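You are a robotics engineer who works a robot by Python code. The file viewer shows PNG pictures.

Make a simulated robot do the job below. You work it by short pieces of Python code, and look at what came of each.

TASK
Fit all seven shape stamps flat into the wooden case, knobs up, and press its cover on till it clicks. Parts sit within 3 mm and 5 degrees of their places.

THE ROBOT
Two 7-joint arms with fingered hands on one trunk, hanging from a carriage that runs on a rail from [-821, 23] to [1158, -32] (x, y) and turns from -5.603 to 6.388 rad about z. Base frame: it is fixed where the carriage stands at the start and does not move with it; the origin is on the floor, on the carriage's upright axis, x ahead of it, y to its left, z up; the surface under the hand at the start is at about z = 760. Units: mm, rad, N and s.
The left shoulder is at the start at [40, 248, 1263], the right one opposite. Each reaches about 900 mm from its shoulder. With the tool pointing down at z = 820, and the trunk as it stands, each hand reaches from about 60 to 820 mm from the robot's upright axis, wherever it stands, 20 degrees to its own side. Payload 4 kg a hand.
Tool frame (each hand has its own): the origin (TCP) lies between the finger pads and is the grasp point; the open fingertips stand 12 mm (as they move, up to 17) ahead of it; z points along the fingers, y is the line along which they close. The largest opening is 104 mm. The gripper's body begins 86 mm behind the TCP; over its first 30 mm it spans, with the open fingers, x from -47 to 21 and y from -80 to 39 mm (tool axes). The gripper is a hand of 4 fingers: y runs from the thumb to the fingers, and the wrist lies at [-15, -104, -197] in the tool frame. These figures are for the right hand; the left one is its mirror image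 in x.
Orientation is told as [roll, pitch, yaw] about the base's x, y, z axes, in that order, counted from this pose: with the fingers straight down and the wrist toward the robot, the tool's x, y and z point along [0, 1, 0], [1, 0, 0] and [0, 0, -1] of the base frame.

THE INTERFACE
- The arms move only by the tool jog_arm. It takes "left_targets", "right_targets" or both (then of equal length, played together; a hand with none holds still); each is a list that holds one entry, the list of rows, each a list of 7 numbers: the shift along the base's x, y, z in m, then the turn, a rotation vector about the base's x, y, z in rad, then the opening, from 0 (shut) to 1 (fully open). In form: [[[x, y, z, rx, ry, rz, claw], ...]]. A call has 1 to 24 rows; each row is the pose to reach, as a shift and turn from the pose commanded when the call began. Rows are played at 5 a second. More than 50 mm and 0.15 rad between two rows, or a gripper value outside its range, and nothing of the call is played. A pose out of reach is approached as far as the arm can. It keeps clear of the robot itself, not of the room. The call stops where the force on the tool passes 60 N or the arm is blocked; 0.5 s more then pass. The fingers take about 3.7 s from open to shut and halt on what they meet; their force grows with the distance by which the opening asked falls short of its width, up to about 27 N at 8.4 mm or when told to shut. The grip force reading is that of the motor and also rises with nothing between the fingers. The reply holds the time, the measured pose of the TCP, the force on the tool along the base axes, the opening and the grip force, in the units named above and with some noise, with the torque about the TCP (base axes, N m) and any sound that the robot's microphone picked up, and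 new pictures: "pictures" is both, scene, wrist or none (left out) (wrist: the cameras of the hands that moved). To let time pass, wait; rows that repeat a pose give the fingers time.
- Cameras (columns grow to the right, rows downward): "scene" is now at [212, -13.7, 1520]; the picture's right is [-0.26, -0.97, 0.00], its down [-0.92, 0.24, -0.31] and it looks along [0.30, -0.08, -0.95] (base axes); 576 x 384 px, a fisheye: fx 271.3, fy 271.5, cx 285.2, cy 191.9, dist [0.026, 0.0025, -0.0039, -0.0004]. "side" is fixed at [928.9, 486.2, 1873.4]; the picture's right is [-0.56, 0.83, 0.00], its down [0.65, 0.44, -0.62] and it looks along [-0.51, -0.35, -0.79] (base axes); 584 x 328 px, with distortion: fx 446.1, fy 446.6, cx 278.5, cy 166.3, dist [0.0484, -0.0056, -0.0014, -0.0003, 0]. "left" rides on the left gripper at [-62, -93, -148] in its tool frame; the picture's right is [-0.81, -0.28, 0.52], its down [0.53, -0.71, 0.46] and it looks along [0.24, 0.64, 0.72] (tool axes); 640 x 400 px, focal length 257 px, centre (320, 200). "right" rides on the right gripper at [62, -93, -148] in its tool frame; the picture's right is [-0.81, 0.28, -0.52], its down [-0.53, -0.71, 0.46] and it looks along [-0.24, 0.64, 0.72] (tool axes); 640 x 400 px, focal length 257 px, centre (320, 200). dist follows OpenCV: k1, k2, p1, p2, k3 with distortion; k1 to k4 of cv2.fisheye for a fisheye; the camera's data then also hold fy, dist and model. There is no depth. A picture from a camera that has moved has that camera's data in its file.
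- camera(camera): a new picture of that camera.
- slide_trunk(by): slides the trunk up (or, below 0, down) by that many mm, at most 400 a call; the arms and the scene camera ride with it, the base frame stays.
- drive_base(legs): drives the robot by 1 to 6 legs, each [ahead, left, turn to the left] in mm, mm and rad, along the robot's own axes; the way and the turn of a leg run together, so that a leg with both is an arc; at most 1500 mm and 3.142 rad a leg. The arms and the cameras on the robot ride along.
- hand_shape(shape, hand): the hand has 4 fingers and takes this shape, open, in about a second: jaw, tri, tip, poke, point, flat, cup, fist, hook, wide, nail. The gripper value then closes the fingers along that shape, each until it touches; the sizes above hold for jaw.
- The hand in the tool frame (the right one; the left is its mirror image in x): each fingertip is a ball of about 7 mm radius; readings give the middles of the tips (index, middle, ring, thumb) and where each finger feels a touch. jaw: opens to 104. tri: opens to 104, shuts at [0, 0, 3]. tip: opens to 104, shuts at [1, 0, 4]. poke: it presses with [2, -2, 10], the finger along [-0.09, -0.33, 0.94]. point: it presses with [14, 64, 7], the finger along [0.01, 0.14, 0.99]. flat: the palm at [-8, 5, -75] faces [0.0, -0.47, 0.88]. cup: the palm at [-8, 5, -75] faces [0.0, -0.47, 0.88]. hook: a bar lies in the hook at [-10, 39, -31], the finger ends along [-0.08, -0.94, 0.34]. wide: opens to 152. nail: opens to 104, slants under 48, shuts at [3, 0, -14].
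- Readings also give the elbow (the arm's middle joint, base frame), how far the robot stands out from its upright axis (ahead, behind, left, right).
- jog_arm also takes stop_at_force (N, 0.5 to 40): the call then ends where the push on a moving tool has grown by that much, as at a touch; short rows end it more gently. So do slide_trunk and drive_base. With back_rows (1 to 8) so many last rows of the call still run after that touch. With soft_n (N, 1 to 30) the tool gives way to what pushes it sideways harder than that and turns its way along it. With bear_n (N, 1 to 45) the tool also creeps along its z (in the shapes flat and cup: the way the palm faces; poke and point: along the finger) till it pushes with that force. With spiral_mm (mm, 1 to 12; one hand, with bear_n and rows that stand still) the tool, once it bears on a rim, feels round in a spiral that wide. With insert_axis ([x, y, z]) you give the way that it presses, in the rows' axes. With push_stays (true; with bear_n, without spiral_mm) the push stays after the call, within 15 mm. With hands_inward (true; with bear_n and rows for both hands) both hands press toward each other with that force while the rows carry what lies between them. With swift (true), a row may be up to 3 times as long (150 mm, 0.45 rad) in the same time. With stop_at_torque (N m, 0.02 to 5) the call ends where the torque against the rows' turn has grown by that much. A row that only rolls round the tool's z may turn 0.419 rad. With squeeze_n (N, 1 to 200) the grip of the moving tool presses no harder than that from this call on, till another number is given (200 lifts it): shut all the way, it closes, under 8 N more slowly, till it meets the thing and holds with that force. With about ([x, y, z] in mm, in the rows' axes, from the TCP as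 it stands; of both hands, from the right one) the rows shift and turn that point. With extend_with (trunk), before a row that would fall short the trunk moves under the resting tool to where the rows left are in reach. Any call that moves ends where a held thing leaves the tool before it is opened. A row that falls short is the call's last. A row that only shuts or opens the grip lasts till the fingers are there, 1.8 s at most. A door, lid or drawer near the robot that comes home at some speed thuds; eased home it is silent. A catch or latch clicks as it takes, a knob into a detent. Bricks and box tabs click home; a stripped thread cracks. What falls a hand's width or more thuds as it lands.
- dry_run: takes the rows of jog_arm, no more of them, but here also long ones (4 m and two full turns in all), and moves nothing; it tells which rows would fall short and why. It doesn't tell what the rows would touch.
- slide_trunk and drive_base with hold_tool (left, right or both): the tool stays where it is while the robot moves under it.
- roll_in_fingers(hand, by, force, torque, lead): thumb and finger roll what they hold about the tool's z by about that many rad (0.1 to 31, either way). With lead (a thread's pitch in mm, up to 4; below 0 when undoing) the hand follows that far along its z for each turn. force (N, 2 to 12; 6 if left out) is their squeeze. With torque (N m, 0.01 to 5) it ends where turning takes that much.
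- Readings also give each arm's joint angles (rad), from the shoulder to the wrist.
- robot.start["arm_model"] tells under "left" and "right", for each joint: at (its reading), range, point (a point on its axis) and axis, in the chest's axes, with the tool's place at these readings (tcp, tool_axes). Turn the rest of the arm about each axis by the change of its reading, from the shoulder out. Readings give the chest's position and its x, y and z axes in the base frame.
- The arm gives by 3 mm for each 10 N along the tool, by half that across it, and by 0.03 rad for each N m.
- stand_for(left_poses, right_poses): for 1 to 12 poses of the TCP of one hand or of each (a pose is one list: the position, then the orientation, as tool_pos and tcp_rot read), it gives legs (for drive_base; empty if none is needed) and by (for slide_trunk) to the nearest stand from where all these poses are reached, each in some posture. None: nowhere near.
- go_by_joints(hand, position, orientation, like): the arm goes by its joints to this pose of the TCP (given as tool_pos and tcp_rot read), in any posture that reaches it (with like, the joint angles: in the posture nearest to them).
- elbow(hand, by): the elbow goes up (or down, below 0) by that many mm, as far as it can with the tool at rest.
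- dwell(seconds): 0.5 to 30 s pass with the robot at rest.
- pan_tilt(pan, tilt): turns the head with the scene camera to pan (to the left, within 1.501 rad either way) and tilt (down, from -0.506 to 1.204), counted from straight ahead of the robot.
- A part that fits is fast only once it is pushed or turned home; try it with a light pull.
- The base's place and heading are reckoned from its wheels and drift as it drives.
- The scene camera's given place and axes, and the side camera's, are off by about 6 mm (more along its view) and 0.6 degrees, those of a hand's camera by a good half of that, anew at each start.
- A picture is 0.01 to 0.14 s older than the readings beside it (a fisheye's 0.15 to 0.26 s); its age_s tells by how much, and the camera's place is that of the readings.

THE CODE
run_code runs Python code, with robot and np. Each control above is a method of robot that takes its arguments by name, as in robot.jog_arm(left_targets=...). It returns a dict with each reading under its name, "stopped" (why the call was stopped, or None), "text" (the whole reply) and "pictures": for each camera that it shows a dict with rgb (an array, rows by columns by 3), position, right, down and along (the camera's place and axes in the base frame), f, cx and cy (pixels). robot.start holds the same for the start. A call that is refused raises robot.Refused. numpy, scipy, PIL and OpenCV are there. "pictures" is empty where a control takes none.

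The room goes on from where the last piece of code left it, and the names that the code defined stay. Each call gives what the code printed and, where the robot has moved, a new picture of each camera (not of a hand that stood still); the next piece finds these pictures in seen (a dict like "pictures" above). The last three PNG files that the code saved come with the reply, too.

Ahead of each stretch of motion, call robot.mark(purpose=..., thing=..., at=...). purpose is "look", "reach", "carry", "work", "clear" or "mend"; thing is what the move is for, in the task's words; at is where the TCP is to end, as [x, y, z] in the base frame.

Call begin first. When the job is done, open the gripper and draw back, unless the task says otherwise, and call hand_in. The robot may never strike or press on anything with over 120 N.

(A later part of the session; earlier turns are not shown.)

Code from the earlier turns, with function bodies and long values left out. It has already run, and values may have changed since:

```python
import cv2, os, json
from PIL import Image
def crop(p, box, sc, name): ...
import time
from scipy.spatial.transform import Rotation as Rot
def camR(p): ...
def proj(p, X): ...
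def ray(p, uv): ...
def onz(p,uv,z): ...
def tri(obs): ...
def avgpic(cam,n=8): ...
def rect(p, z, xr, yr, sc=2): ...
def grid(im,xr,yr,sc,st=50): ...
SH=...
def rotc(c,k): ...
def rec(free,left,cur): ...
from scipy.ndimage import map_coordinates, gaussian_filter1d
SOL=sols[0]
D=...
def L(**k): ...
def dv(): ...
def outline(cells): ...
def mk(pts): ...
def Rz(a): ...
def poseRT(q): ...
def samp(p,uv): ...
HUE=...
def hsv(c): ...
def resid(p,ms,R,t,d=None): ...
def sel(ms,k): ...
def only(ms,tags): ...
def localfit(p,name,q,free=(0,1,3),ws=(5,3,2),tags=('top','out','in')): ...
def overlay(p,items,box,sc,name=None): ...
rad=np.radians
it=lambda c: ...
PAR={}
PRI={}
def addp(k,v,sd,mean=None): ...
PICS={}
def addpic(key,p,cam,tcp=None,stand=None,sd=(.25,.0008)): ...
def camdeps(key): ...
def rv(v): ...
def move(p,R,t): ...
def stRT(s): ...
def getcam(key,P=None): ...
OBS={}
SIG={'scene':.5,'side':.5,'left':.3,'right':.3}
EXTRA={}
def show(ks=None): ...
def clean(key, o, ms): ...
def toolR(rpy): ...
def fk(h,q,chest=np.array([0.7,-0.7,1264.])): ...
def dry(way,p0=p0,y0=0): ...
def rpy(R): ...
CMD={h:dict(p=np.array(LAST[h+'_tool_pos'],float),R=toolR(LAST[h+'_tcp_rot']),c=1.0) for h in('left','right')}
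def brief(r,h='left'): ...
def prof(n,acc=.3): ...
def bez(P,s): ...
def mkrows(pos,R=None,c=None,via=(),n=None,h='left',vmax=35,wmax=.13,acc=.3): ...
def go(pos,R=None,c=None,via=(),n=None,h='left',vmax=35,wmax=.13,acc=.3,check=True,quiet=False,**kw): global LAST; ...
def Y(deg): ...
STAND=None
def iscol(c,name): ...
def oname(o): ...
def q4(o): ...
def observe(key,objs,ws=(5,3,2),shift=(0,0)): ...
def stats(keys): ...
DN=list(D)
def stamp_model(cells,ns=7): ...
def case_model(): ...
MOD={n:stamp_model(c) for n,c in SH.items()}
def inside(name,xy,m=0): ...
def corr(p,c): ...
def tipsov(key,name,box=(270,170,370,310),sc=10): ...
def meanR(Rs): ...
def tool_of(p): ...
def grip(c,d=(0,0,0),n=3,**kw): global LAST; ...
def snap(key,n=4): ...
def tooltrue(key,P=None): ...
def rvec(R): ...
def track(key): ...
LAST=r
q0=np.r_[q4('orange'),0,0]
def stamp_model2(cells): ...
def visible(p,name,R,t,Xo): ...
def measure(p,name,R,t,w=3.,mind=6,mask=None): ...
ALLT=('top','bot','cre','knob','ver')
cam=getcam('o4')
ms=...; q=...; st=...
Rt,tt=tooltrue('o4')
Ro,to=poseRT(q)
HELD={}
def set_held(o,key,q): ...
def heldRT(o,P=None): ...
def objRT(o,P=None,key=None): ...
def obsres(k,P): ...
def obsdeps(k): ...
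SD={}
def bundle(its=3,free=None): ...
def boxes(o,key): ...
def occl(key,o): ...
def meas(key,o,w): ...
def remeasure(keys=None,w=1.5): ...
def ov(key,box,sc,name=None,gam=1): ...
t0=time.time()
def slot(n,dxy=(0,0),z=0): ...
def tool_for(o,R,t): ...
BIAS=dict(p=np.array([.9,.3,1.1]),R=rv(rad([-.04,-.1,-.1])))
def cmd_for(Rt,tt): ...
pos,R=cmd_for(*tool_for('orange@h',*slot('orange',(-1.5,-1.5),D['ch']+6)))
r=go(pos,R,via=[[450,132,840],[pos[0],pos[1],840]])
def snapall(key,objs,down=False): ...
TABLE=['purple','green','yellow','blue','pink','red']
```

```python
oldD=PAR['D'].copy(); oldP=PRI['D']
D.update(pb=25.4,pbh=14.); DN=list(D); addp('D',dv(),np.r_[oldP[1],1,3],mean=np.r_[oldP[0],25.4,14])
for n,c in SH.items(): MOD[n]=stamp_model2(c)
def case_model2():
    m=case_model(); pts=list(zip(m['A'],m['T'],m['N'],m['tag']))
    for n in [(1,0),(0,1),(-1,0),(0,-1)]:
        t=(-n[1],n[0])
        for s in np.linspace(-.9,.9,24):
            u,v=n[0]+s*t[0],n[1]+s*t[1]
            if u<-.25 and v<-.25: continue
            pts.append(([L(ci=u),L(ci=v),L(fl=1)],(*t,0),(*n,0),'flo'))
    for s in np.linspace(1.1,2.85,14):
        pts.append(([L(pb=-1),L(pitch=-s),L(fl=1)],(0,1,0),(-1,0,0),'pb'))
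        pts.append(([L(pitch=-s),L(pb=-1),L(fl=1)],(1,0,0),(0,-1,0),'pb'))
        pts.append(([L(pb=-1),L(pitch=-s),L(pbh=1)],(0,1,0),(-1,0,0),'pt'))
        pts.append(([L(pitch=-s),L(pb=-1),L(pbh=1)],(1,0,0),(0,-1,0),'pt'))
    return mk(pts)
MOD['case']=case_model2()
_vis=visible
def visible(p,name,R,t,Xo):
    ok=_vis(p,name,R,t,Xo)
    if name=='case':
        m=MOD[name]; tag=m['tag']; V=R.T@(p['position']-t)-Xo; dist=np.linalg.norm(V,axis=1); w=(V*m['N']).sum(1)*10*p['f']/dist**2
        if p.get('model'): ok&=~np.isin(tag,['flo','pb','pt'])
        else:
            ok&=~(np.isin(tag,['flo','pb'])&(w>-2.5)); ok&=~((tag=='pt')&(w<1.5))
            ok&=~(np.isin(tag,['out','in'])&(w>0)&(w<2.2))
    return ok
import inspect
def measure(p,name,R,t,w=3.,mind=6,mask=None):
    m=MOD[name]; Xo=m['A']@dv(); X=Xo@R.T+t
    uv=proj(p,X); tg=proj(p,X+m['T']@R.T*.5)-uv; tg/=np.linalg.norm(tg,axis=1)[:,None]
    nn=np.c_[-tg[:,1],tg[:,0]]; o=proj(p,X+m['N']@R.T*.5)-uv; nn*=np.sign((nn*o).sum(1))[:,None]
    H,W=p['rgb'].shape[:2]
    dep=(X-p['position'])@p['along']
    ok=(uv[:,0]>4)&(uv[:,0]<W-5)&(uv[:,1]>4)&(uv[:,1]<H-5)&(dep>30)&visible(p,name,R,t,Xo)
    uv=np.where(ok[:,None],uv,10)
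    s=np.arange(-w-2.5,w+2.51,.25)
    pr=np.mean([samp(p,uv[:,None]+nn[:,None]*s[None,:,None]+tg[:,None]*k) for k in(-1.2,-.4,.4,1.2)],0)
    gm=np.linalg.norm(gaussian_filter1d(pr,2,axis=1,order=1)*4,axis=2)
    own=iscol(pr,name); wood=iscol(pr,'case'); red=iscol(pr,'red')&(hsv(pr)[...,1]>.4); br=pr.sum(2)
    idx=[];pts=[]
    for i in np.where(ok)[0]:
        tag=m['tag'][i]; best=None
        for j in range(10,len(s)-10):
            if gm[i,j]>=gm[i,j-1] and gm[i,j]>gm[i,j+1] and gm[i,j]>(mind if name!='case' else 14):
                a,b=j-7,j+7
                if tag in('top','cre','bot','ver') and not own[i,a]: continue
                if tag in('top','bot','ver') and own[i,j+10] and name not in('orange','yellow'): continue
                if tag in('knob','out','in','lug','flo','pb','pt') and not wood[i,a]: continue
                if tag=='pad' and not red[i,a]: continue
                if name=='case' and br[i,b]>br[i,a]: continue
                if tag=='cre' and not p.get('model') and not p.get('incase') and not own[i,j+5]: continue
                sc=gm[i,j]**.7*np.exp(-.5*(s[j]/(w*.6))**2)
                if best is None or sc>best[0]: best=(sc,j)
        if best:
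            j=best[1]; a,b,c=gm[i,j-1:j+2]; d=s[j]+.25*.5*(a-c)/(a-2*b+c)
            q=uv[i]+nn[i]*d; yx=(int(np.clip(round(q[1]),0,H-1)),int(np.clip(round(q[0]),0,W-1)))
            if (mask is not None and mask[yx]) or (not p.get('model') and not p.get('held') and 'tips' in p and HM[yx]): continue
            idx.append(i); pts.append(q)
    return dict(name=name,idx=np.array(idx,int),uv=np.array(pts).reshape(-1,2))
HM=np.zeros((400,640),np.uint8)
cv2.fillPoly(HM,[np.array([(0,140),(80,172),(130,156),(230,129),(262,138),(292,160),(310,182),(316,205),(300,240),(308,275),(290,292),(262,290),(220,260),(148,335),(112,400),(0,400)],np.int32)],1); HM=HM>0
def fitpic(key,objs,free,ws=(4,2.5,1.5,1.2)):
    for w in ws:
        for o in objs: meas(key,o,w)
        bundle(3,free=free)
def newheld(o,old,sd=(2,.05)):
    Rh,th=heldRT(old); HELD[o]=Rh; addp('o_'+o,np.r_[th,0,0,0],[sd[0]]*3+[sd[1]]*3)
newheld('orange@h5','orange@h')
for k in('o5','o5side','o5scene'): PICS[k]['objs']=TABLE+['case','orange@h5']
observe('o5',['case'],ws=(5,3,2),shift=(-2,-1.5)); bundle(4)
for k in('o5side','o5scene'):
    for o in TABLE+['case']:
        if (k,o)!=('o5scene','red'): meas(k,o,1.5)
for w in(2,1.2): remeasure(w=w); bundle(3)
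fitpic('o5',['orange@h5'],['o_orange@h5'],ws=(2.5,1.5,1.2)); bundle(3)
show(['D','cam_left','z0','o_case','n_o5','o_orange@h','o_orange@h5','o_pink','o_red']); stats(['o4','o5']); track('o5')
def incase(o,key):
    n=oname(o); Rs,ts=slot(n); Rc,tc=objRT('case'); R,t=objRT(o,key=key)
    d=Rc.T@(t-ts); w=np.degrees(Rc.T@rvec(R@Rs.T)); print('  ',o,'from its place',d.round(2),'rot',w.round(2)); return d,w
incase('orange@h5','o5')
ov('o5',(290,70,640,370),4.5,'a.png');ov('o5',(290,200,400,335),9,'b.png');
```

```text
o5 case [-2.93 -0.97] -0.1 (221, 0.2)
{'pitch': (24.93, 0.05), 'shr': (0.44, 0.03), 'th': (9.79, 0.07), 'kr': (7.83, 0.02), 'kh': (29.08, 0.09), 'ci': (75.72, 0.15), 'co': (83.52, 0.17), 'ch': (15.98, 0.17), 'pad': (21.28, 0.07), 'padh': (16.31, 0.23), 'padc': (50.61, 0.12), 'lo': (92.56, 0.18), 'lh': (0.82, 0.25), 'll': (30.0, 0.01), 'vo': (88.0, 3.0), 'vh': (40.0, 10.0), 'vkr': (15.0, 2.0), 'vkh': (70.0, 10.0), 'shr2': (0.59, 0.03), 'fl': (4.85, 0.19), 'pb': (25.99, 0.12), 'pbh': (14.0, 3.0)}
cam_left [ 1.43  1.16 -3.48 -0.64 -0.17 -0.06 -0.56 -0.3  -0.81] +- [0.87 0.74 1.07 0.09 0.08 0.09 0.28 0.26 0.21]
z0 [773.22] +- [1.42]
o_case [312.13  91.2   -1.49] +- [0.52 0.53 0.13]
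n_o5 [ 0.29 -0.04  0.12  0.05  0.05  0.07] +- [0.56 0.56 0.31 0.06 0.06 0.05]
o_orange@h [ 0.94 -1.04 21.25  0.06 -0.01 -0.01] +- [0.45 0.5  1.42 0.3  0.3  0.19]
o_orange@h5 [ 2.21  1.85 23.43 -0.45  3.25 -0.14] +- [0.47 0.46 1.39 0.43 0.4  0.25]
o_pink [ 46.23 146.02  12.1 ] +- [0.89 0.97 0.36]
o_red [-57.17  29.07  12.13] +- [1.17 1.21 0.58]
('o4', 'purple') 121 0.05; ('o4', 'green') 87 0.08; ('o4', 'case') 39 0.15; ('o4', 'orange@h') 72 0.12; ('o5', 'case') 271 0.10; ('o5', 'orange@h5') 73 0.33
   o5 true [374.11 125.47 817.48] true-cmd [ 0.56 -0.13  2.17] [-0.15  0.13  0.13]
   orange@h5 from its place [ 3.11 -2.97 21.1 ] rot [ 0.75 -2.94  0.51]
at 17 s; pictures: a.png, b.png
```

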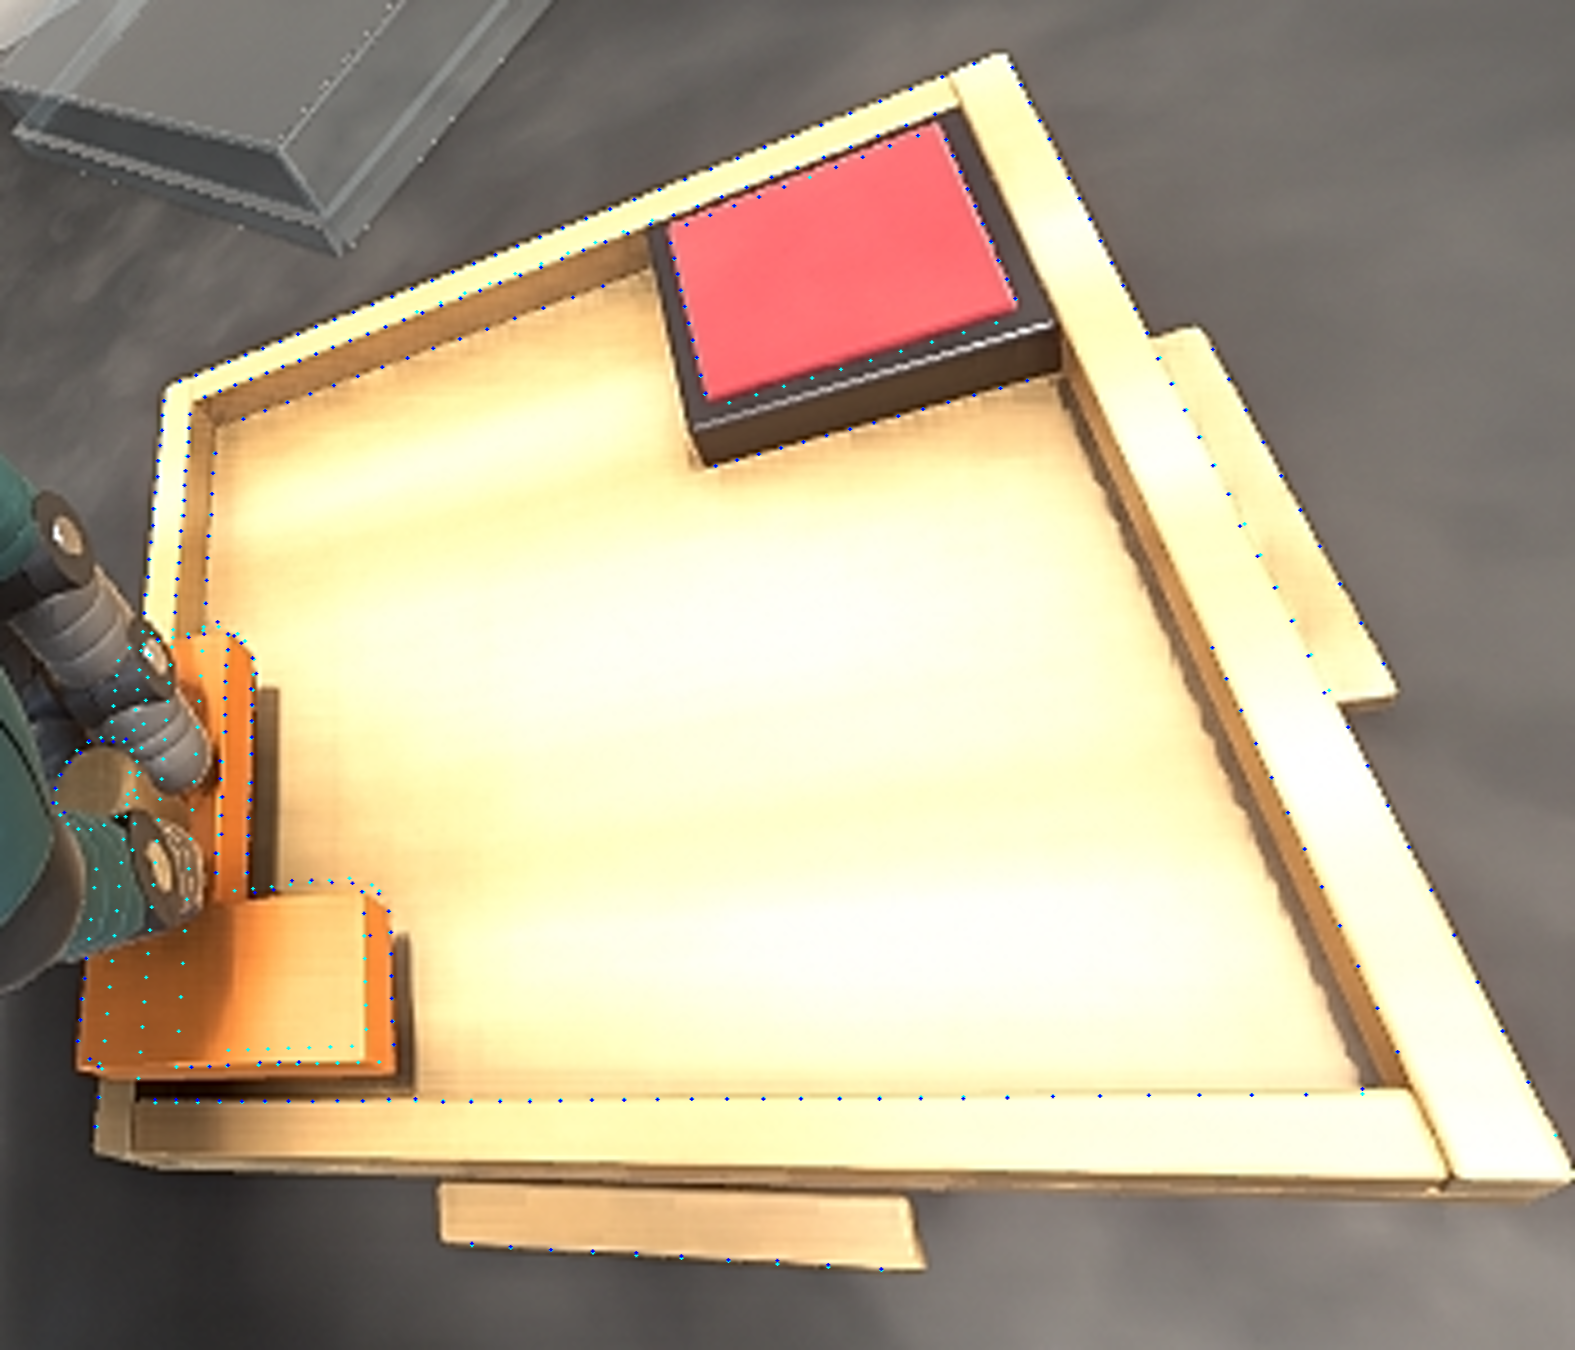

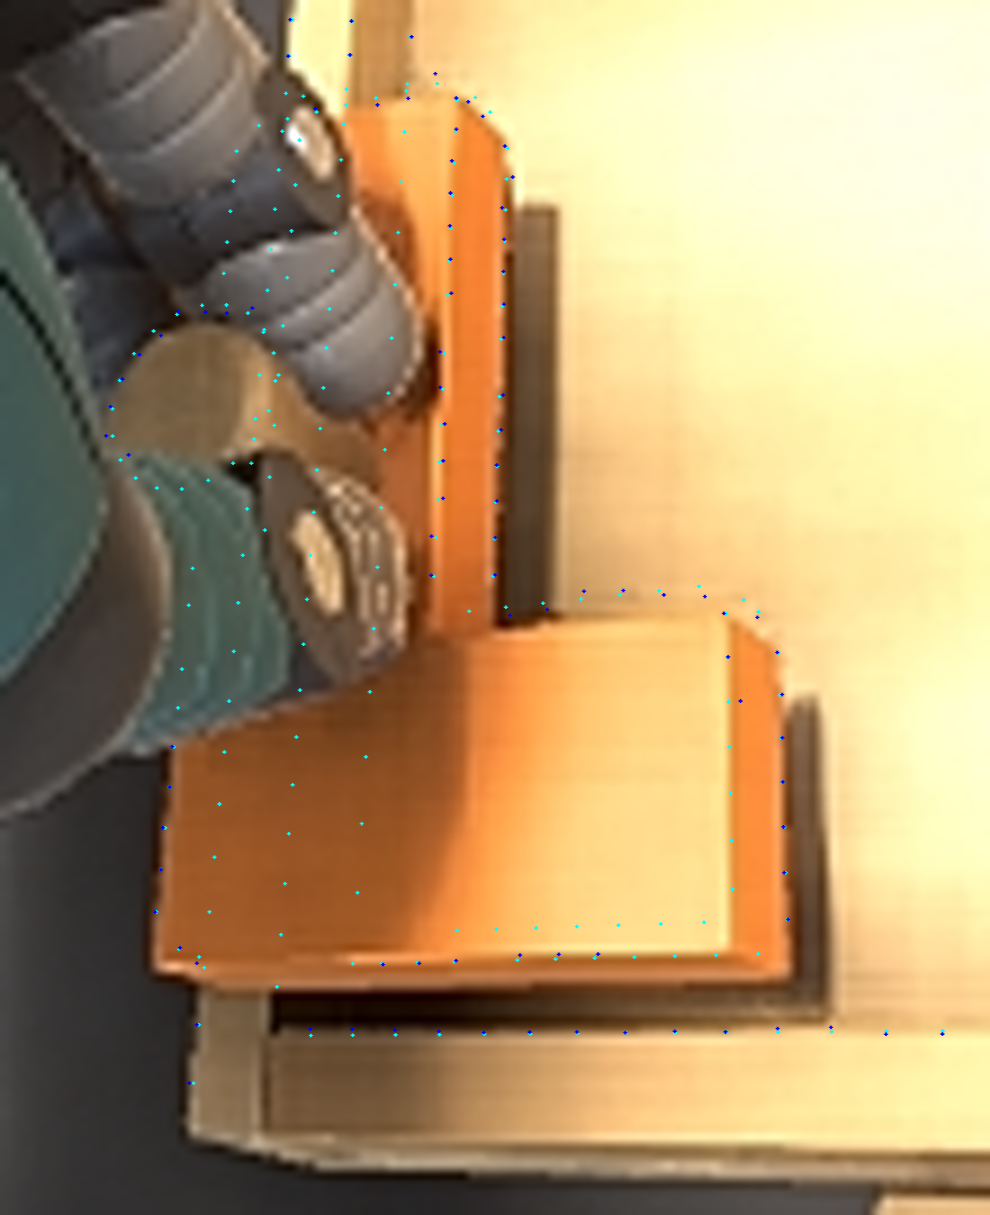

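```python
def gnfit(cam,ms,R,t,R_0,t_0,sd=(3,.08),fs=.3,its=4,free=range(6)):
    free=list(free); kc=np.array([0,0,20.])
    def app(x): Rn=rv(x[3:])@R; return Rn,t+R@kc-Rn@kc+x[:3]
    x=np.zeros(6)
    def f(x):
        Rn,tn=app(x); return np.r_[resid(cam,ms,Rn,tn)/fs,(tn+Rn@kc-t_0-R_0@kc)/sd[0],cv2.Rodrigues(Rn@R_0.T)[0].ravel()/sd[1]]
    for _ in range(its):
        r=f(x); J=np.array([(f(x+np.eye(6)[j]*1e-4)-r)/1e-4 for j in free]).T; w=1/(1+r**2); w[-6:]=1
        x[free]-=np.linalg.solve(J.T@(J*w[:,None]),J.T@(w*r))
    return app(x)
def escore(cam,name,R,t,tags,mask=None):
    m=MOD[name]; Xo=m['A']@dv(); ok=visible(cam,name,R,t,Xo)&np.isin(m['tag'],tags); X=Xo[ok]@R.T+t
    uv=proj(cam,X); tg=proj(cam,X+m['T'][ok]@R.T*.5)-uv; tg/=np.linalg.norm(tg,axis=1)[:,None]; nn=np.c_[-tg[:,1],tg[:,0]]
    g=np.linalg.norm(samp(cam,uv+.5*nn)-samp(cam,uv-.5*nn),axis=1)-np.linalg.norm(samp(cam,uv+.5*tg)-samp(cam,uv-.5*tg),axis=1)
    return np.sqrt(np.maximum(g,0)).sum()
def fitheld(key,o,span=(-1.5,0,1.5),yaws=(0,),tags=ALLT,verbose=3):
    cam=getcam(key); cam['held']=True; n=oname(o); R_0,t_0=objRT(o,key=key); out=[]
    for dx in span:
        for dy in span:
            for a in yaws:
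                R,t=Rz(rad(a))@R_0,t_0+[dx,dy,0]
                for w,fr in((2.5,(0,1,5)),(2,range(6)),(1.2,range(6)),(1.2,range(6))):
                    ms=only(measure(cam,n,R,t,w=w),tags)
                    if len(ms['idx'])<8: break
                    R,t=gnfit(cam,ms,R,t,R_0,t_0,free=fr,fs=.3 if w<2 else .5)
                else:
                    r=resid(cam,ms,R,t); out.append((np.exp(-.5*(r/.3)**2).sum(),escore(cam,n,R,t,tags),R,t))
    out.sort(key=lambda e:-(e[0]*5+e[1])); Rt,tt=tooltrue(key)
    for e in out[:verbose]: print('   ',round(e[0],1),round(e[1]),'knob',(Rt.T@(e[3]+20*e[2][:,2]-tt)).round(2),'axis',np.degrees(Rt.T@e[2][:,2])[:2].round(2))
    R,t=out[0][2:]; HELD[o]=Rt.T@R; addp('o_'+o,np.r_[Rt.T@(t-tt),0,0,0],[10]*3+[.2]*3); meas(key,o,1.2)
_vis2=visible
def clean(key,o,ms):
    nm=ms['name']; m=MOD[nm]; tag=m['tag'][ms['idx']]; keep=np.ones(len(tag),bool)
    if nm=='case' and len(tag):
        if PICS[key]['cam'] in('scene','side'): keep&=tag!='in'
        else:
            cam=getcam(key); R,t=objRT('case'); X=(m['A'][ms['idx']]@dv())@R.T+t
            nn=proj(cam,X+m['N'][ms['idx']]@R.T)-proj(cam,X); nn/=np.linalg.norm(nn,axis=1)[:,None]
            keep&=(samp(cam,ms['uv']-3*nn)-samp(cam,ms['uv']+3*nn)).sum(1)>60
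    return sel(ms,keep)
newheld('orange@h5','orange@h'); fitheld('o5','orange@h5',verbose=9)
remeasure(w=1.2); bundle(3); show(['D','cam_left','z0','o_case','n_o5','o_orange@h','o_orange@h5']); stats(['o4','o5']); incase('orange@h5','o5')
ov('o5',(290,200,400,335),9,'b.png');
```

```text
60.0 645 knob [2.5  1.88 3.09] axis [0.37 3.11]
    50.9 632 knob [2.66 0.55 2.08] axis [1.33 2.21]
    47.6 604 knob [2.61 0.19 1.57] axis [1.73 2.43]
    48.3 598 knob [2.55 0.14 1.56] axis [1.47 2.25]
    48.3 598 knob [2.55 0.12 1.52] axis [1.51 2.26]
    48.1 596 knob [2.55 0.07 1.44] axis [1.6  2.31]
    44.6 526 knob [2.09 0.29 1.84] axis [1.51 2.72]
    42.7 523 knob [ 1.64 -0.81  0.69] axis [0.85 1.98]
    42.0 461 knob [ 1.76 -0.57  1.22] axis [0.57 1.43]
{'pitch': (24.95, 0.05), 'shr': (0.44, 0.03), 'th': (9.79, 0.07), 'kr': (7.84, 0.02), 'kh': (29.07, 0.09), 'ci': (75.69, 0.16), 'co': (83.53, 0.17), 'ch': (16.0, 0.18), 'pad': (21.34, 0.08), 'padh': (15.85, 0.52), 'padc': (50.61, 0.12), 'lo': (92.59, 0.19), 'lh': (0.75, 0.25), 'll': (30.0, 0.01), 'vo': (88.0, 3.0), 'vh': (40.0, 10.0), 'vkr': (15.0, 2.0), 'vkh': (70.0, 10.0), 'shr2': (0.58, 0.03), 'fl': (4.9, 0.19), 'pb': (25.83, 0.12), 'pbh': (14.0, 3.0)}
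cam_left [ 1.89  1.97 -3.03 -0.66 -0.17 -0.04 -0.09 -0.31 -0.55] +- [1.12 0.9  1.36 0.09 0.08 0.09 0.3  0.26 0.22]
z0 [772.13] +- [1.9]
o_case [312.09  91.25  -1.53] +- [0.53 0.55 0.13]
n_o5 [0.21 0.1  0.02 0.   0.08 0.  ] +- [0.57 0.57 0.31 0.06 0.06 0.05]
o_orange@h [ 1.03 -1.05 22.34  0.04 -0.07  0.01] +- [0.47 0.51 1.89 0.3  0.3  0.19]
o_orange@h5 [ 2.49  0.85 24.24 -0.11  0.04  0.03] +- [0.46 0.46 1.89 0.25 0.33 0.18]
('o4', 'purple') 121 0.05; ('o4', 'green') 87 0.08; ('o4', 'case') 38 0.13; ('o4', 'orange@h') 72 0.13; ('o5', 'case') 234 0.09; ('o5', 'orange@h5') 82 0.17
   orange@h5 from its place [ 2.91 -1.89 21.25] rot [ 1.01 -2.44  0.68]
at 17 s; pictures: b.png
```

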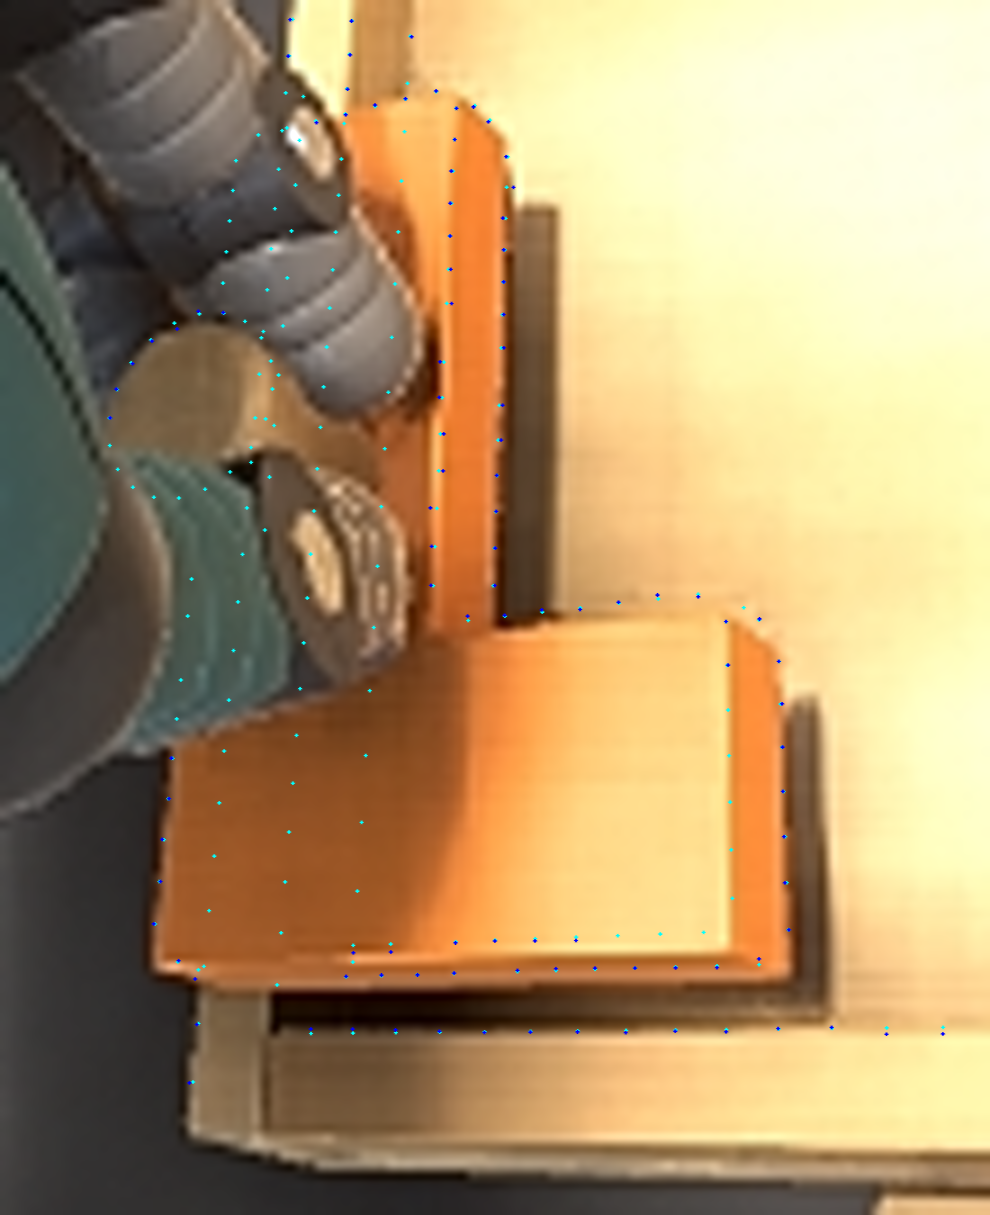

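```python
from scipy.ndimage import maximum_filter1d, gaussian_filter
HUE['orange']=(31,17)
def measure(p,name,R,t,w=3.,mind=8,mask=None):
    m=MOD[name]; Xo=m['A']@dv(); X=Xo@R.T+t
    uv=proj(p,X); tg=proj(p,X+m['T']@R.T*.5)-uv; tg/=np.linalg.norm(tg,axis=1)[:,None]
    nn=np.c_[-tg[:,1],tg[:,0]]; o=proj(p,X+m['N']@R.T*.5)-uv; nn*=np.sign((nn*o).sum(1))[:,None]
    H,W=p['rgb'].shape[:2]
    dep=(X-p['position'])@p['along']
    ok=(uv[:,0]>4)&(uv[:,0]<W-5)&(uv[:,1]>4)&(uv[:,1]<H-5)&(dep>30)&visible(p,name,R,t,Xo)
    I=np.where(ok)[0]; idx=[];pts=[]
    if len(I):
        uv,nn,tg=uv[I],nn[I],tg[I]
        s=np.arange(-w-3,w+3.01,.25)
        pr=np.mean([samp(p,uv[:,None]+nn[:,None]*s[None,:,None]+tg[:,None]*k) for k in(-1.2,0,1.2)],0)
        gm=np.linalg.norm(gaussian_filter1d(pr,2.6,axis=1,order=1)*4,axis=2); gx=maximum_filter1d(gm,19,axis=1)
        own=iscol(pr,name); wood=iscol(pr,'case'); red=iscol(pr,'red')&(hsv(pr)[...,1]>.4); br=pr.sum(2)
    for i in range(len(I)):
        tag=m['tag'][I[i]]; best=None
        for j in range(12,len(s)-12):
            if gm[i,j]>=gm[i,j-1] and gm[i,j]>gm[i,j+1] and gm[i,j]>(mind if name!='case' else 14) and gm[i,j]>.45*gx[i,j]:
                a,b=j-7,j+7
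                if tag in('top','cre','bot','ver') and not own[i,a]: continue
                if tag in('top','bot','ver') and own[i,j+11] and name not in('orange','yellow'): continue
                if tag in('knob','out','in','lug','flo','pb','pt') and not wood[i,a]: continue
                if tag=='pad' and not red[i,a]: continue
                if name=='case' and br[i,b]>br[i,a]: continue
                if tag=='cre' and not p.get('model') and not p.get('incase') and not own[i,j+5]: continue
                sc=gm[i,j]*np.exp(-.5*(s[j]/(w*.6))**2)
                if best is None or sc>best[0]: best=(sc,j)
        if best:
            j=best[1]; a,b,c=gm[i,j-1:j+2]; d=s[j]+.25*.5*(a-c)/(a-2*b+c)
            q=uv[i]+nn[i]*d; yx=(int(np.clip(round(q[1]),0,H-1)),int(np.clip(round(q[0]),0,W-1)))
            if (mask is not None and mask[yx]) or (not p.get('model') and 'tips' in p and HM[yx]): continue
            idx.append(I[i]); pts.append(q)
    return dict(name=name,idx=np.array(idx,int),uv=np.array(pts).reshape(-1,2))
def escore(cam,name,R,t,tags,shifts=((0,0,0),),sig=.9):
    m=MOD[name]; Xo=m['A']@dv(); ok=visible(cam,name,R,t,Xo)&np.isin(m['tag'],tags); X=Xo[ok]@R.T+t
    uv=proj(cam,X); tg=proj(cam,X+m['T'][ok]@R.T*.5)-uv; tg/=np.linalg.norm(tg,axis=1)[:,None]; nn=np.c_[-tg[:,1],tg[:,0]]
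    if 'blur' not in cam: cam['blur']=cv2.GaussianBlur(cam['rgbf'].astype(np.float32),(0,0),sig)
    uv=proj(cam,X[None]+np.array(shifts,float)[:,None])
    f=lambda u:cv2.remap(cam['blur'],u[...,0].astype(np.float32),u[...,1].astype(np.float32),cv2.INTER_CUBIC,borderMode=cv2.BORDER_REPLICATE)
    g=np.linalg.norm(f(uv+.5*nn)-f(uv-.5*nn),axis=-1)-np.linalg.norm(f(uv+.5*tg)-f(uv-.5*tg),axis=-1)
    return (np.maximum(g,0)**.7).sum(1)
def fitheld(key,o,span=5,yaws=(-3,-1.5,0,1.5,3),tags=ALLT,verbose=3,top=6):
    cam=getcam(key); cam['held']=True; cam['incase']=PICS[key].get('down'); n=oname(o); R_0,t_0=objRT(o,key=key); out=[];c=[]
    sh=np.array([(a,b,0) for a in np.arange(-span,span+.1,.5) for b in np.arange(-span,span+.1,.5)])
    for a in yaws:
        for tx,ty in((0,0),(3,0),(-3,0),(0,3),(0,-3)):
            R=rv(rad([tx,ty,a]))@R_0; e=escore(cam,n,R,t_0,tags,sh); i=e.argmax(); c.append((e[i],R,t_0+sh[i]))
    c.sort(key=lambda e:-e[0])
    for _,R,t in c[:top]:
        for w in(2,1.5,1.2,1.2):
            ms=only(measure(cam,n,R,t,w=w),tags)
            if len(ms['idx'])<8: break
            R,t=gnfit(cam,ms,R,t,R_0,t_0,fs=.3 if w<2 else .5)
        else:
            r=resid(cam,ms,R,t); out.append((np.exp(-.5*(r/.3)**2).sum(),escore(cam,n,R,t,tags)[0],R,t))
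    out.sort(key=lambda e:-(e[0]*3+e[1])); Rt,tt=tooltrue(key)
    for e in out[:verbose]: print('   ',round(e[0],1),round(e[1]),'knob',(Rt.T@(e[3]+20*e[2][:,2]-tt)).round(2),'axis',np.degrees(Rt.T@e[2][:,2])[:2].round(2))
    R,t=out[0][2:]; HELD[o]=Rt.T@R; addp('o_'+o,np.r_[Rt.T@(t-tt),0,0,0],[10]*3+[.2]*3); meas(key,o,1.2)
newheld('orange@h5','orange@h'); fitheld('o5','orange@h5',verbose=6); fitheld('o4','orange@h')
for w in(2,1.2): remeasure(w=w); bundle(3)
show(['D','cam_left','z0','o_case','n_o5','o_orange@h','o_orange@h5']); stats(['o4','o5']); incase('orange@h5','o5')
Image.fromarray(np.hstack([ov('o4',(295,200,395,335),9),ov('o5',(295,200,395,335),9)])).save('a.png')
```

```text
55.0 886 knob [2.72 0.41 3.1 ] axis [1.32 1.96]
    52.9 887 knob [2.67 0.18 2.78] axis [1.43 2.08]
    52.9 887 knob [2.67 0.19 2.79] axis [1.42 2.09]
    52.9 887 knob [2.67 0.18 2.78] axis [1.43 2.08]
    52.9 886 knob [2.67 0.2  2.8 ] axis [1.42 2.08]
    52.9 886 knob [2.67 0.2  2.8 ] axis [1.41 2.08]
    58.6 860 knob [2.2  0.04 2.45] axis [3.32 3.05]
    58.4 855 knob [2.19 0.01 2.42] axis [3.34 3.03]
    58.4 855 knob [2.19 0.01 2.42] axis [3.35 3.03]
{'pitch': (24.95, 0.05), 'shr': (0.44, 0.03), 'th': (9.75, 0.07), 'kr': (7.83, 0.02), 'kh': (29.02, 0.09), 'ci': (75.69, 0.16), 'co': (83.52, 0.17), 'ch': (16.0, 0.18), 'pad': (21.29, 0.08), 'padh': (16.35, 0.5), 'padc': (50.59, 0.12), 'lo': (92.59, 0.19), 'lh': (0.68, 0.25), 'll': (30.0, 0.01), 'vo': (88.0, 3.0), 'vh': (40.0, 10.0), 'vkr': (15.0, 2.0), 'vkh': (70.0, 10.0), 'shr2': (0.59, 0.03), 'fl': (4.88, 0.2), 'pb': (25.83, 0.12), 'pbh': (14.0, 3.0)}
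cam_left [ 1.93  2.05 -3.04 -0.66 -0.17 -0.04  0.05 -0.35 -0.54] +- [1.17 0.93 1.43 0.09 0.08 0.09 0.29 0.27 0.22]
z0 [772.06] +- [2.]
o_case [312.08  91.25  -1.54] +- [0.53 0.55 0.13]
n_o5 [ 0.2   0.11  0.04 -0.01  0.07 -0.01] +- [0.57 0.57 0.31 0.06 0.06 0.05]
o_orange@h [ 1.02 -1.06 22.4   0.05 -0.03 -0.  ] +- [0.47 0.51 2.   0.3  0.3  0.19]
o_orange@h5 [ 2.16 -0.56 22.8   0.15 -0.12 -0.01] +- [0.48 0.54 2.01 0.32 0.3  0.19]
('o4', 'purple') 121 0.05; ('o4', 'green') 87 0.06; ('o4', 'case') 38 0.12; ('o4', 'orange@h') 74 0.12; ('o5', 'case') 236 0.08; ('o5', 'orange@h5') 69 0.15
   orange@h5 from its place [ 1.93 -0.68 22.68] rot [-0.25 -1.78 -0.12]
at 17 s; pictures: a.png
```

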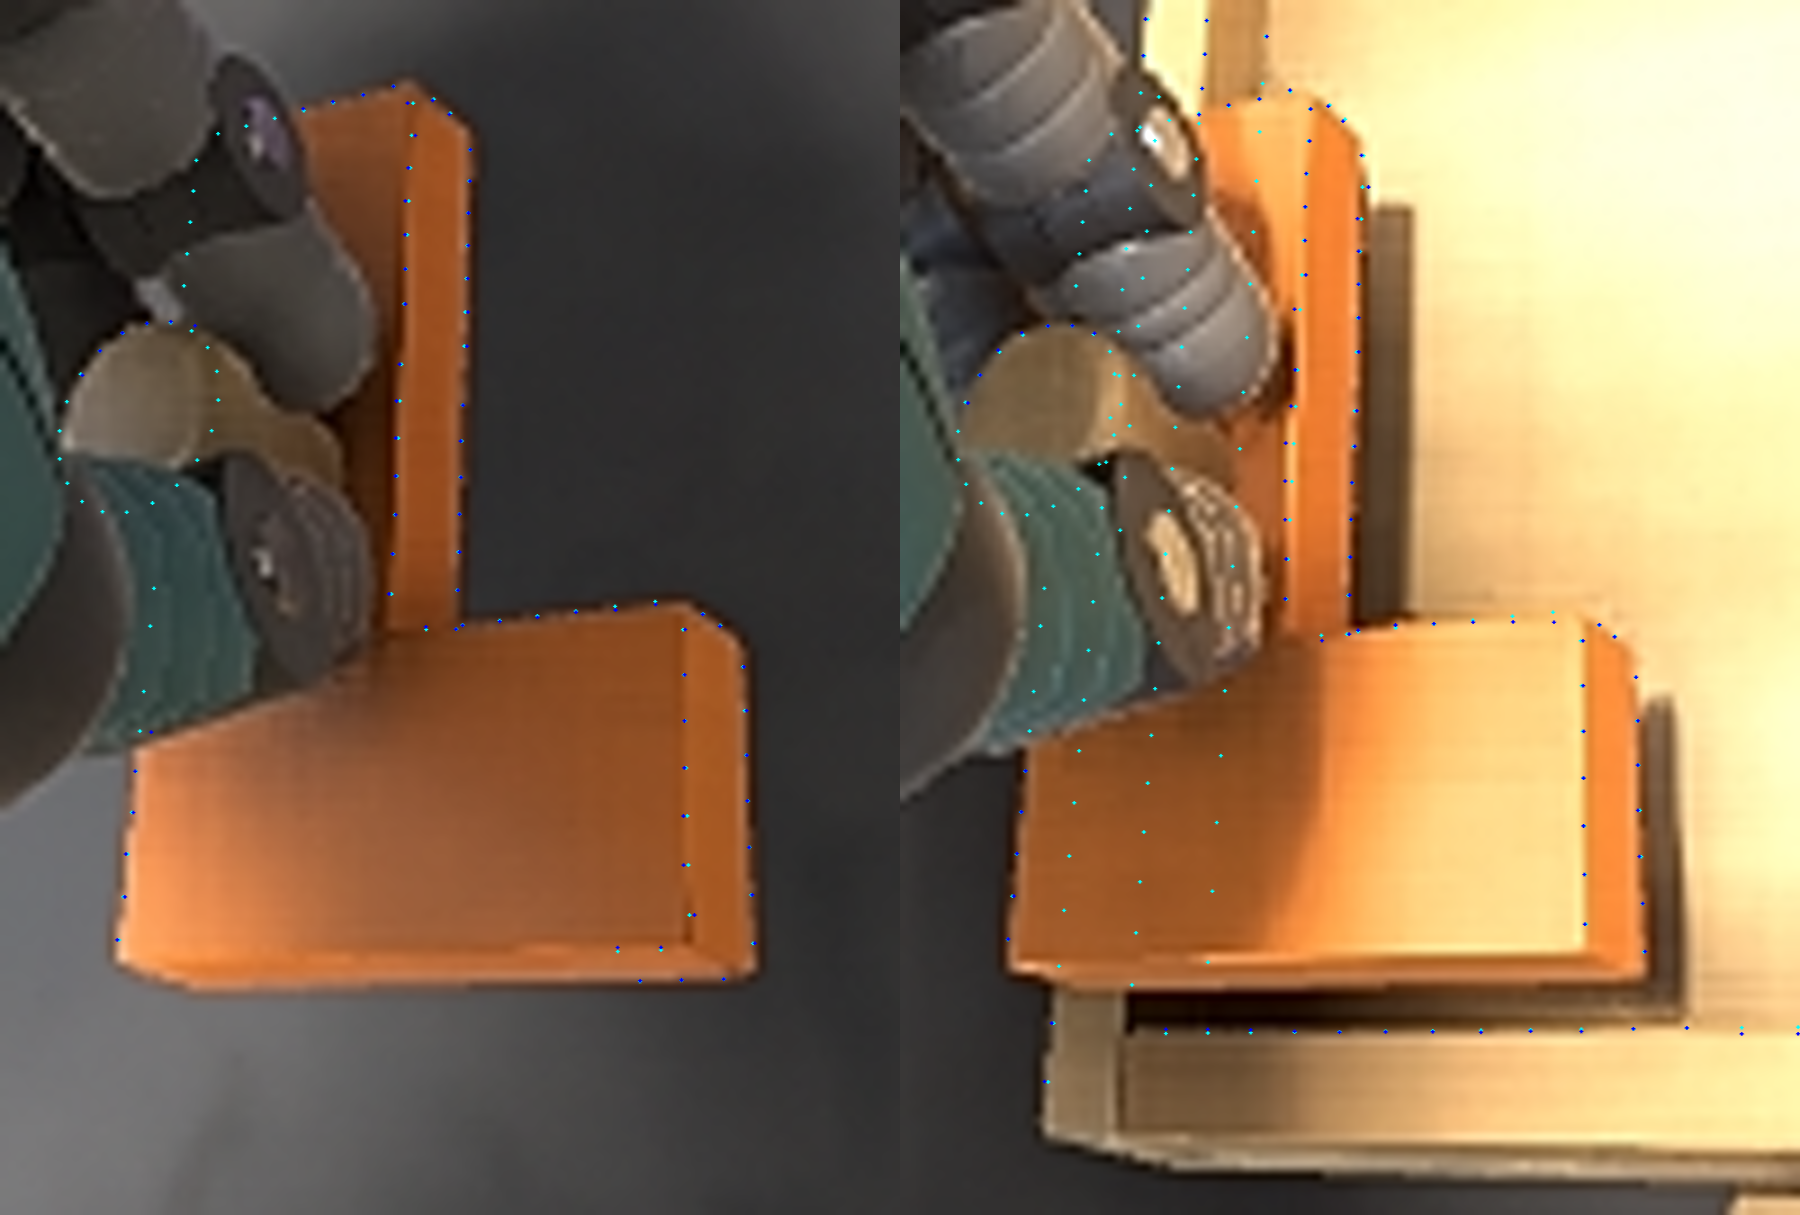

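```python
def visible(p,name,R,t,Xo):
    m=MOD[name]; tag=m['tag']; C=R.T@(p['position']-t); V=C-Xo; dist=np.linalg.norm(V,axis=1)
    face=(V*m['N']).sum(1)/V[:,2]; ok=np.ones(len(tag),bool); k=10*p['f']/dist/dist; wpx=face*k*V[:,2]
    if name in SH:
        ok&=~((tag=='top')&(face>0)); ok&=~((tag=='cre')&(wpx<2.5)); ok&=~((tag=='bot')&(wpx<1.6))
        if p.get('model') or p.get('incase'): ok|=(tag=='cre')&(face>0)
        fx=V[:,0]*m['N'][:,0]; fy=V[:,1]*m['N'][:,1]
        ok&=~((tag=='ver')&((fx*fy>0)|(np.hypot(V[:,0],V[:,1])*k<5)|(np.minimum(abs(fx),abs(fy))<.25*np.maximum(abs(fx),abs(fy)))))
        xy=Xo[:,:2]+V[:,:2]/V[:,2:]*(D['th']-Xo[:,2:]); ok&=~(np.isin(tag,['bot','ver'])&inside(name,xy,-.8))
        for z in np.linspace(D['th'],D['kh'],5):
            xy=Xo[:,:2]+V[:,:2]/V[:,2:]*(z-Xo[:,2:]); ok&=~((tag!='knob')&(np.linalg.norm(xy,axis=1)<9.5))
        if p.get('held'): ok&=~((tag=='knob')&(face>0.05))
    elif name=='case':
        if p.get('model'): ok&=~np.isin(tag,['flo','pb','pt'])
        else:
            ok&=~(np.isin(tag,['flo','pb'])&(wpx>-2.5)); ok&=~((tag=='pt')&(wpx<1.5))
            ok&=~(np.isin(tag,['out','in'])&(wpx>0)&(wpx<2.2))
    return ok
fitpic('o5',['orange@h5'],['o_orange@h5'],ws=(1.5,1.2)); incase('orange@h5','o5'); stats(['o5'])
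def setbias(key):
    R,t=tooltrue(key); c=PICS[key]['p']['cmd']; BIAS['p']=t-c['p']; BIAS['R']=R@c['R'].T
def play(poses,c=None,check=True,**kw):
    global LAST
    C=CMD['left']; cs=[C['c'] if c is None else c]*len(poses) if np.ndim(c)==0 else c
    rows=[[*map(float,(np.array(p)-C['p'])/1000),*map(float,rvec(R@C['R'].T)),float(k)] for (p,R),k in zip(poses,cs)]
    if check:
        d=robot.dry_run(left_targets=[rows])
        if 'every row is in reach' not in d['text']: raise RuntimeError(d['text'])
    r=robot.jog_arm(left_targets=[rows],**kw); LAST=r; brief(r)
    if r['stopped'] or 'bear_n' in kw: CMD['left']=dict(p=np.array(r['left_tool_pos']),R=toolR(r['left_tcp_rot']),c=cs[-1])
    else: CMD['left']=dict(p=np.array(poses[-1][0],float),R=poses[-1][1],c=cs[-1])
    return r
def at(o,dxy,z,dyaw=0):
    R,t=slot(oname(o),dxy,z); return cmd_for(*tool_for(o,Rz(rad(dyaw))@R,t))
setbias('o5')
r=play([at('orange@h5',(-.5,-.5),z) for z in(21,19,15,11,8,6)],stop_at_force=3)
snapall('o6',TABLE+['case','orange@h6']); newheld('orange@h6','orange@h5')
fitpic('o6',['case'],['n_o6']); fitheld('o6','orange@h6',span=3); bundle(2); track('o6'); incase('orange@h6','o6'); stats(['o6'])
ov('o6',(295,190,395,335),9,'a.png');
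```

```text
orange@h5 from its place [ 2.24 -0.96 22.24] rot [-0.23 -1.93 -0.03]
('o5', 'case') 236 0.08; ('o5', 'orange@h5') 85 0.15
time_s: 18.8 | tool_pos: [372.7, 127.0, 803.9] | tcp_rot: [0.025, -0.033, -1.188] | wrist_force: [-0.7, -0.2, 0.0] | wrist_torque: [-0.01, -0.01, 0.04] | opening: 5.9 | gripper_force: 9.3 | shape: tri | fingertips: [[-7.8, 5.9, 4.0], [10.1, 9.6, 2.2], [25.5, -5.0, -66.4], [-0.4, -12.2, 2.9]] | touch: [[-3.7, 4.3, 3.2], [7.1, 6.0, 2.6], -, [1.0, -7.0, 2.2]] | joint angles: [0.325, 0.962, -0.974, 2.061, 0.976, -0.756, -0.337] | elbow: [122.1, 501.2, 1071.9] | left joints allow a turn about the tool's z of: [3.491, -2.618] | stands out: [579.0, 94.0, 579.0, 383.0] | stops so far: 1 | stopped in row 6 (left hand): the force on the tool changed by as much as was asked; the commanded pose now lies on the row's line, as far along as the tool got
    57.3 1046 knob [2.57 0.09 2.72] axis [2.4  2.28]
    57.3 1046 knob [2.57 0.09 2.74] axis [2.37 2.23]
    57.3 1046 knob [2.57 0.09 2.74] axis [2.37 2.23]
   o6 true [372.05 126.09 803.59] true-cmd [-0.65 -0.91 -0.31] [-0.05  0.09  0.09]
   orange@h6 from its place [-1.41  0.    8.95] rot [-0.12  1.11 -0.13]
('o6', 'case') 235 0.09; ('o6', 'orange@h6') 83 0.14
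at 19 s; pictures: scene, left, side, a.png
```

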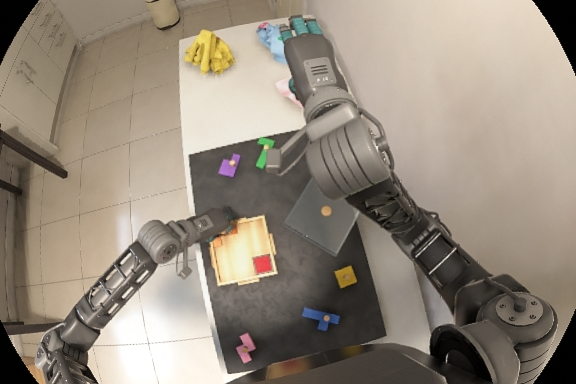

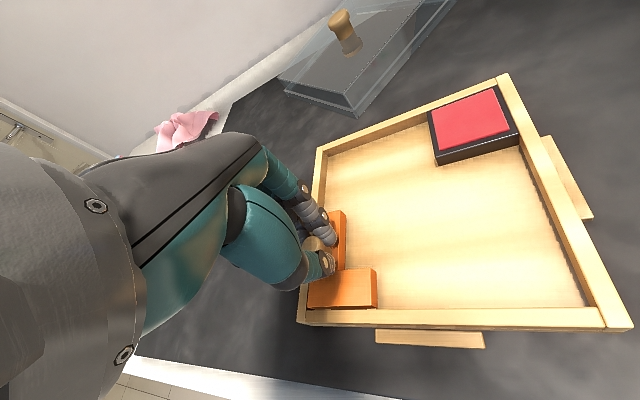

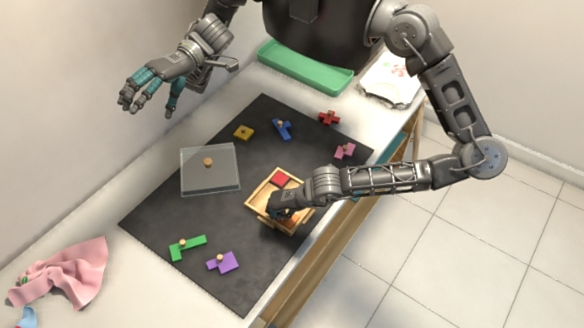

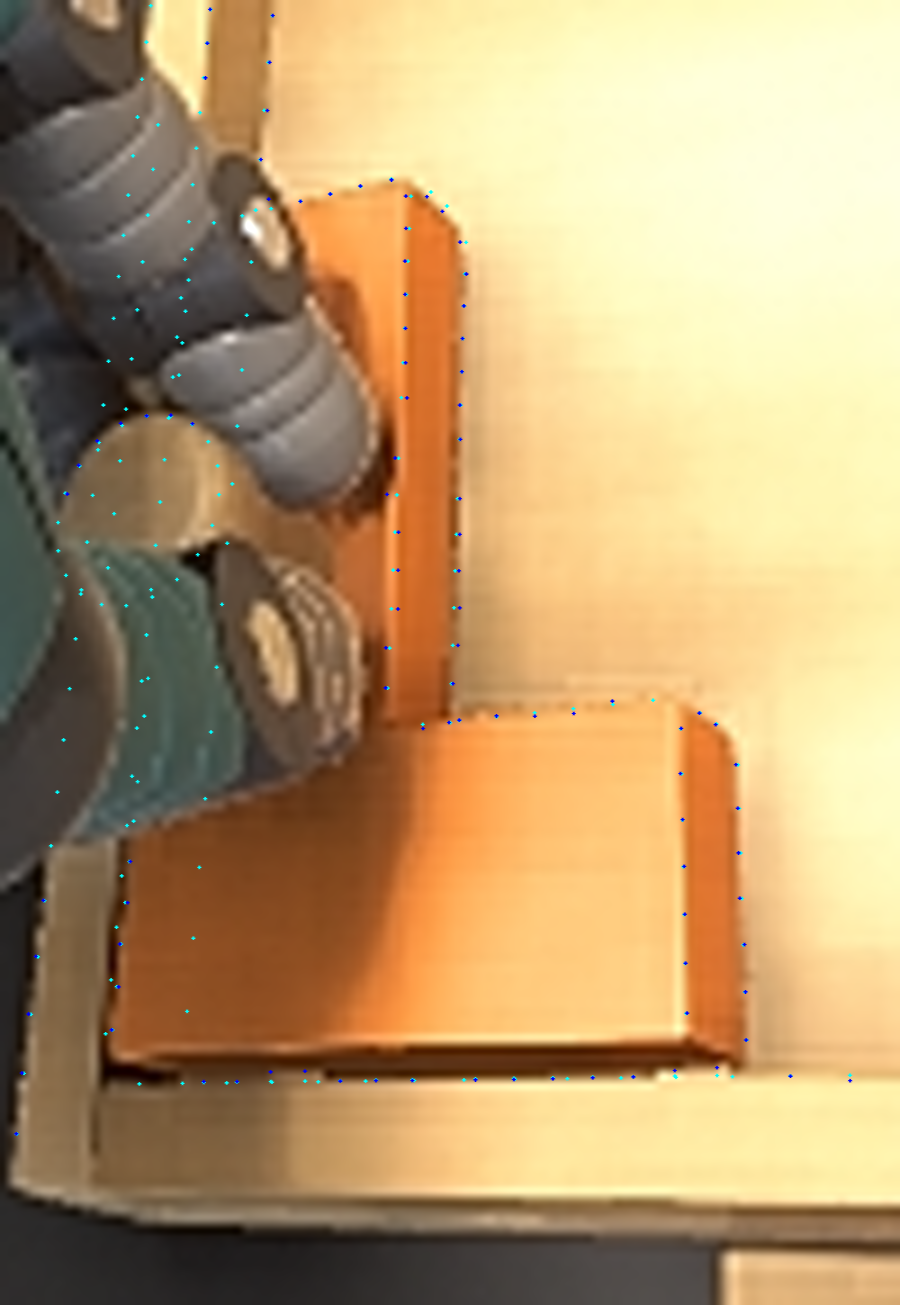

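```python
def edgepts(cam,A,B,n=30,w=4):
    X=np.linspace(A,B,n); uv=proj(cam,X); tg=proj(cam,X+(np.array(B)-A)*.001)-uv; tg/=np.linalg.norm(tg,axis=1)[:,None]; nn=np.c_[-tg[:,1],tg[:,0]]
    s=np.arange(-w-1,w+1.01,.25); pr=np.mean([samp(cam,uv[:,None]+nn[:,None]*s[None,:,None]+tg[:,None]*k) for k in(-1.2,0,1.2)],0)
    gm=np.linalg.norm(gaussian_filter1d(pr,2.6,axis=1,order=1)*4,axis=2); j=gm[:,4:-4].argmax(1)+4; i=np.arange(n); a,b,c=gm[i,j-1],gm[i,j],gm[i,j+1]
    d=s[j]+.125*(a-c)/(a-2*b+c-1e-9); H,W=cam['rgb'].shape[:2]; ok=(b>25)&(uv[:,0]>5)&(uv[:,0]<W-5)&(uv[:,1]>5)&(uv[:,1]<H-5)
    return (uv+nn*d[:,None])[ok]
A_=onz(getcam('o1'),[[327,136],[440,107]],770); print(A_)
for z in(766,768,770,772):
    print(z,[ (k,np.round(np.polyval(np.polyfit(*onz(getcam(k),edgepts(getcam(k),A_[0]+[0,-8,0],A_[1]),z)[:,[1,0]].T,1),120),2)) for k in('left0','right0','o1','o2','o4','side0','scene0')])
def gcrop(key,box,sc,gam=.6):
    x0,y0,x1,y1=box; return cv2.resize(np.ascontiguousarray((255*(PICS[key]['p']['rgbf'][y0:y1,x0:x1]/255)**gam).astype(np.uint8)),None,fx=sc,fy=sc,interpolation=cv2.INTER_CUBIC)
Image.fromarray(np.hstack([gcrop('o2',(530,20,640,160),8),gcrop('o2',(360,60,470,200),8)])).save('a.png')
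```

```text
[[651.22978012 198.00545007 770.        ]
 [646.31470926  58.78936001 770.        ]]
766 [('left0', np.float64(652.87)), ('right0', np.float64(652.47)), ('o1', np.float64(653.64)), ('o2', np.float64(653.96)), ('o4', np.float64(653.7)), ('side0', np.float64(654.14)), ('scene0', np.float64(653.29))]
768 [('left0', np.float64(651.58)), ('right0', np.float64(651.09)), ('o1', np.float64(651.51)), ('o2', np.float64(651.36)), ('o4', np.float64(651.47)), ('side0', np.float64(654.62)), ('scene0', np.float64(652.12))]
770 [('left0', np.float64(650.28)), ('right0', np.float64(649.71)), ('o1', np.float64(649.38)), ('o2', np.float64(648.75)), ('o4', np.float64(649.23)), ('side0', np.float64(655.1)), ('scene0', np.float64(650.96))]
772 [('left0', np.float64(648.99)), ('right0', np.float64(648.34)), ('o1', np.float64(647.25)), ('o2', np.float64(646.14)), ('o4', np.float64(647.0)), ('side0', np.float64(655.58)), ('scene0', np.float64(649.79))]
at 19 s; pictures: a.png
```

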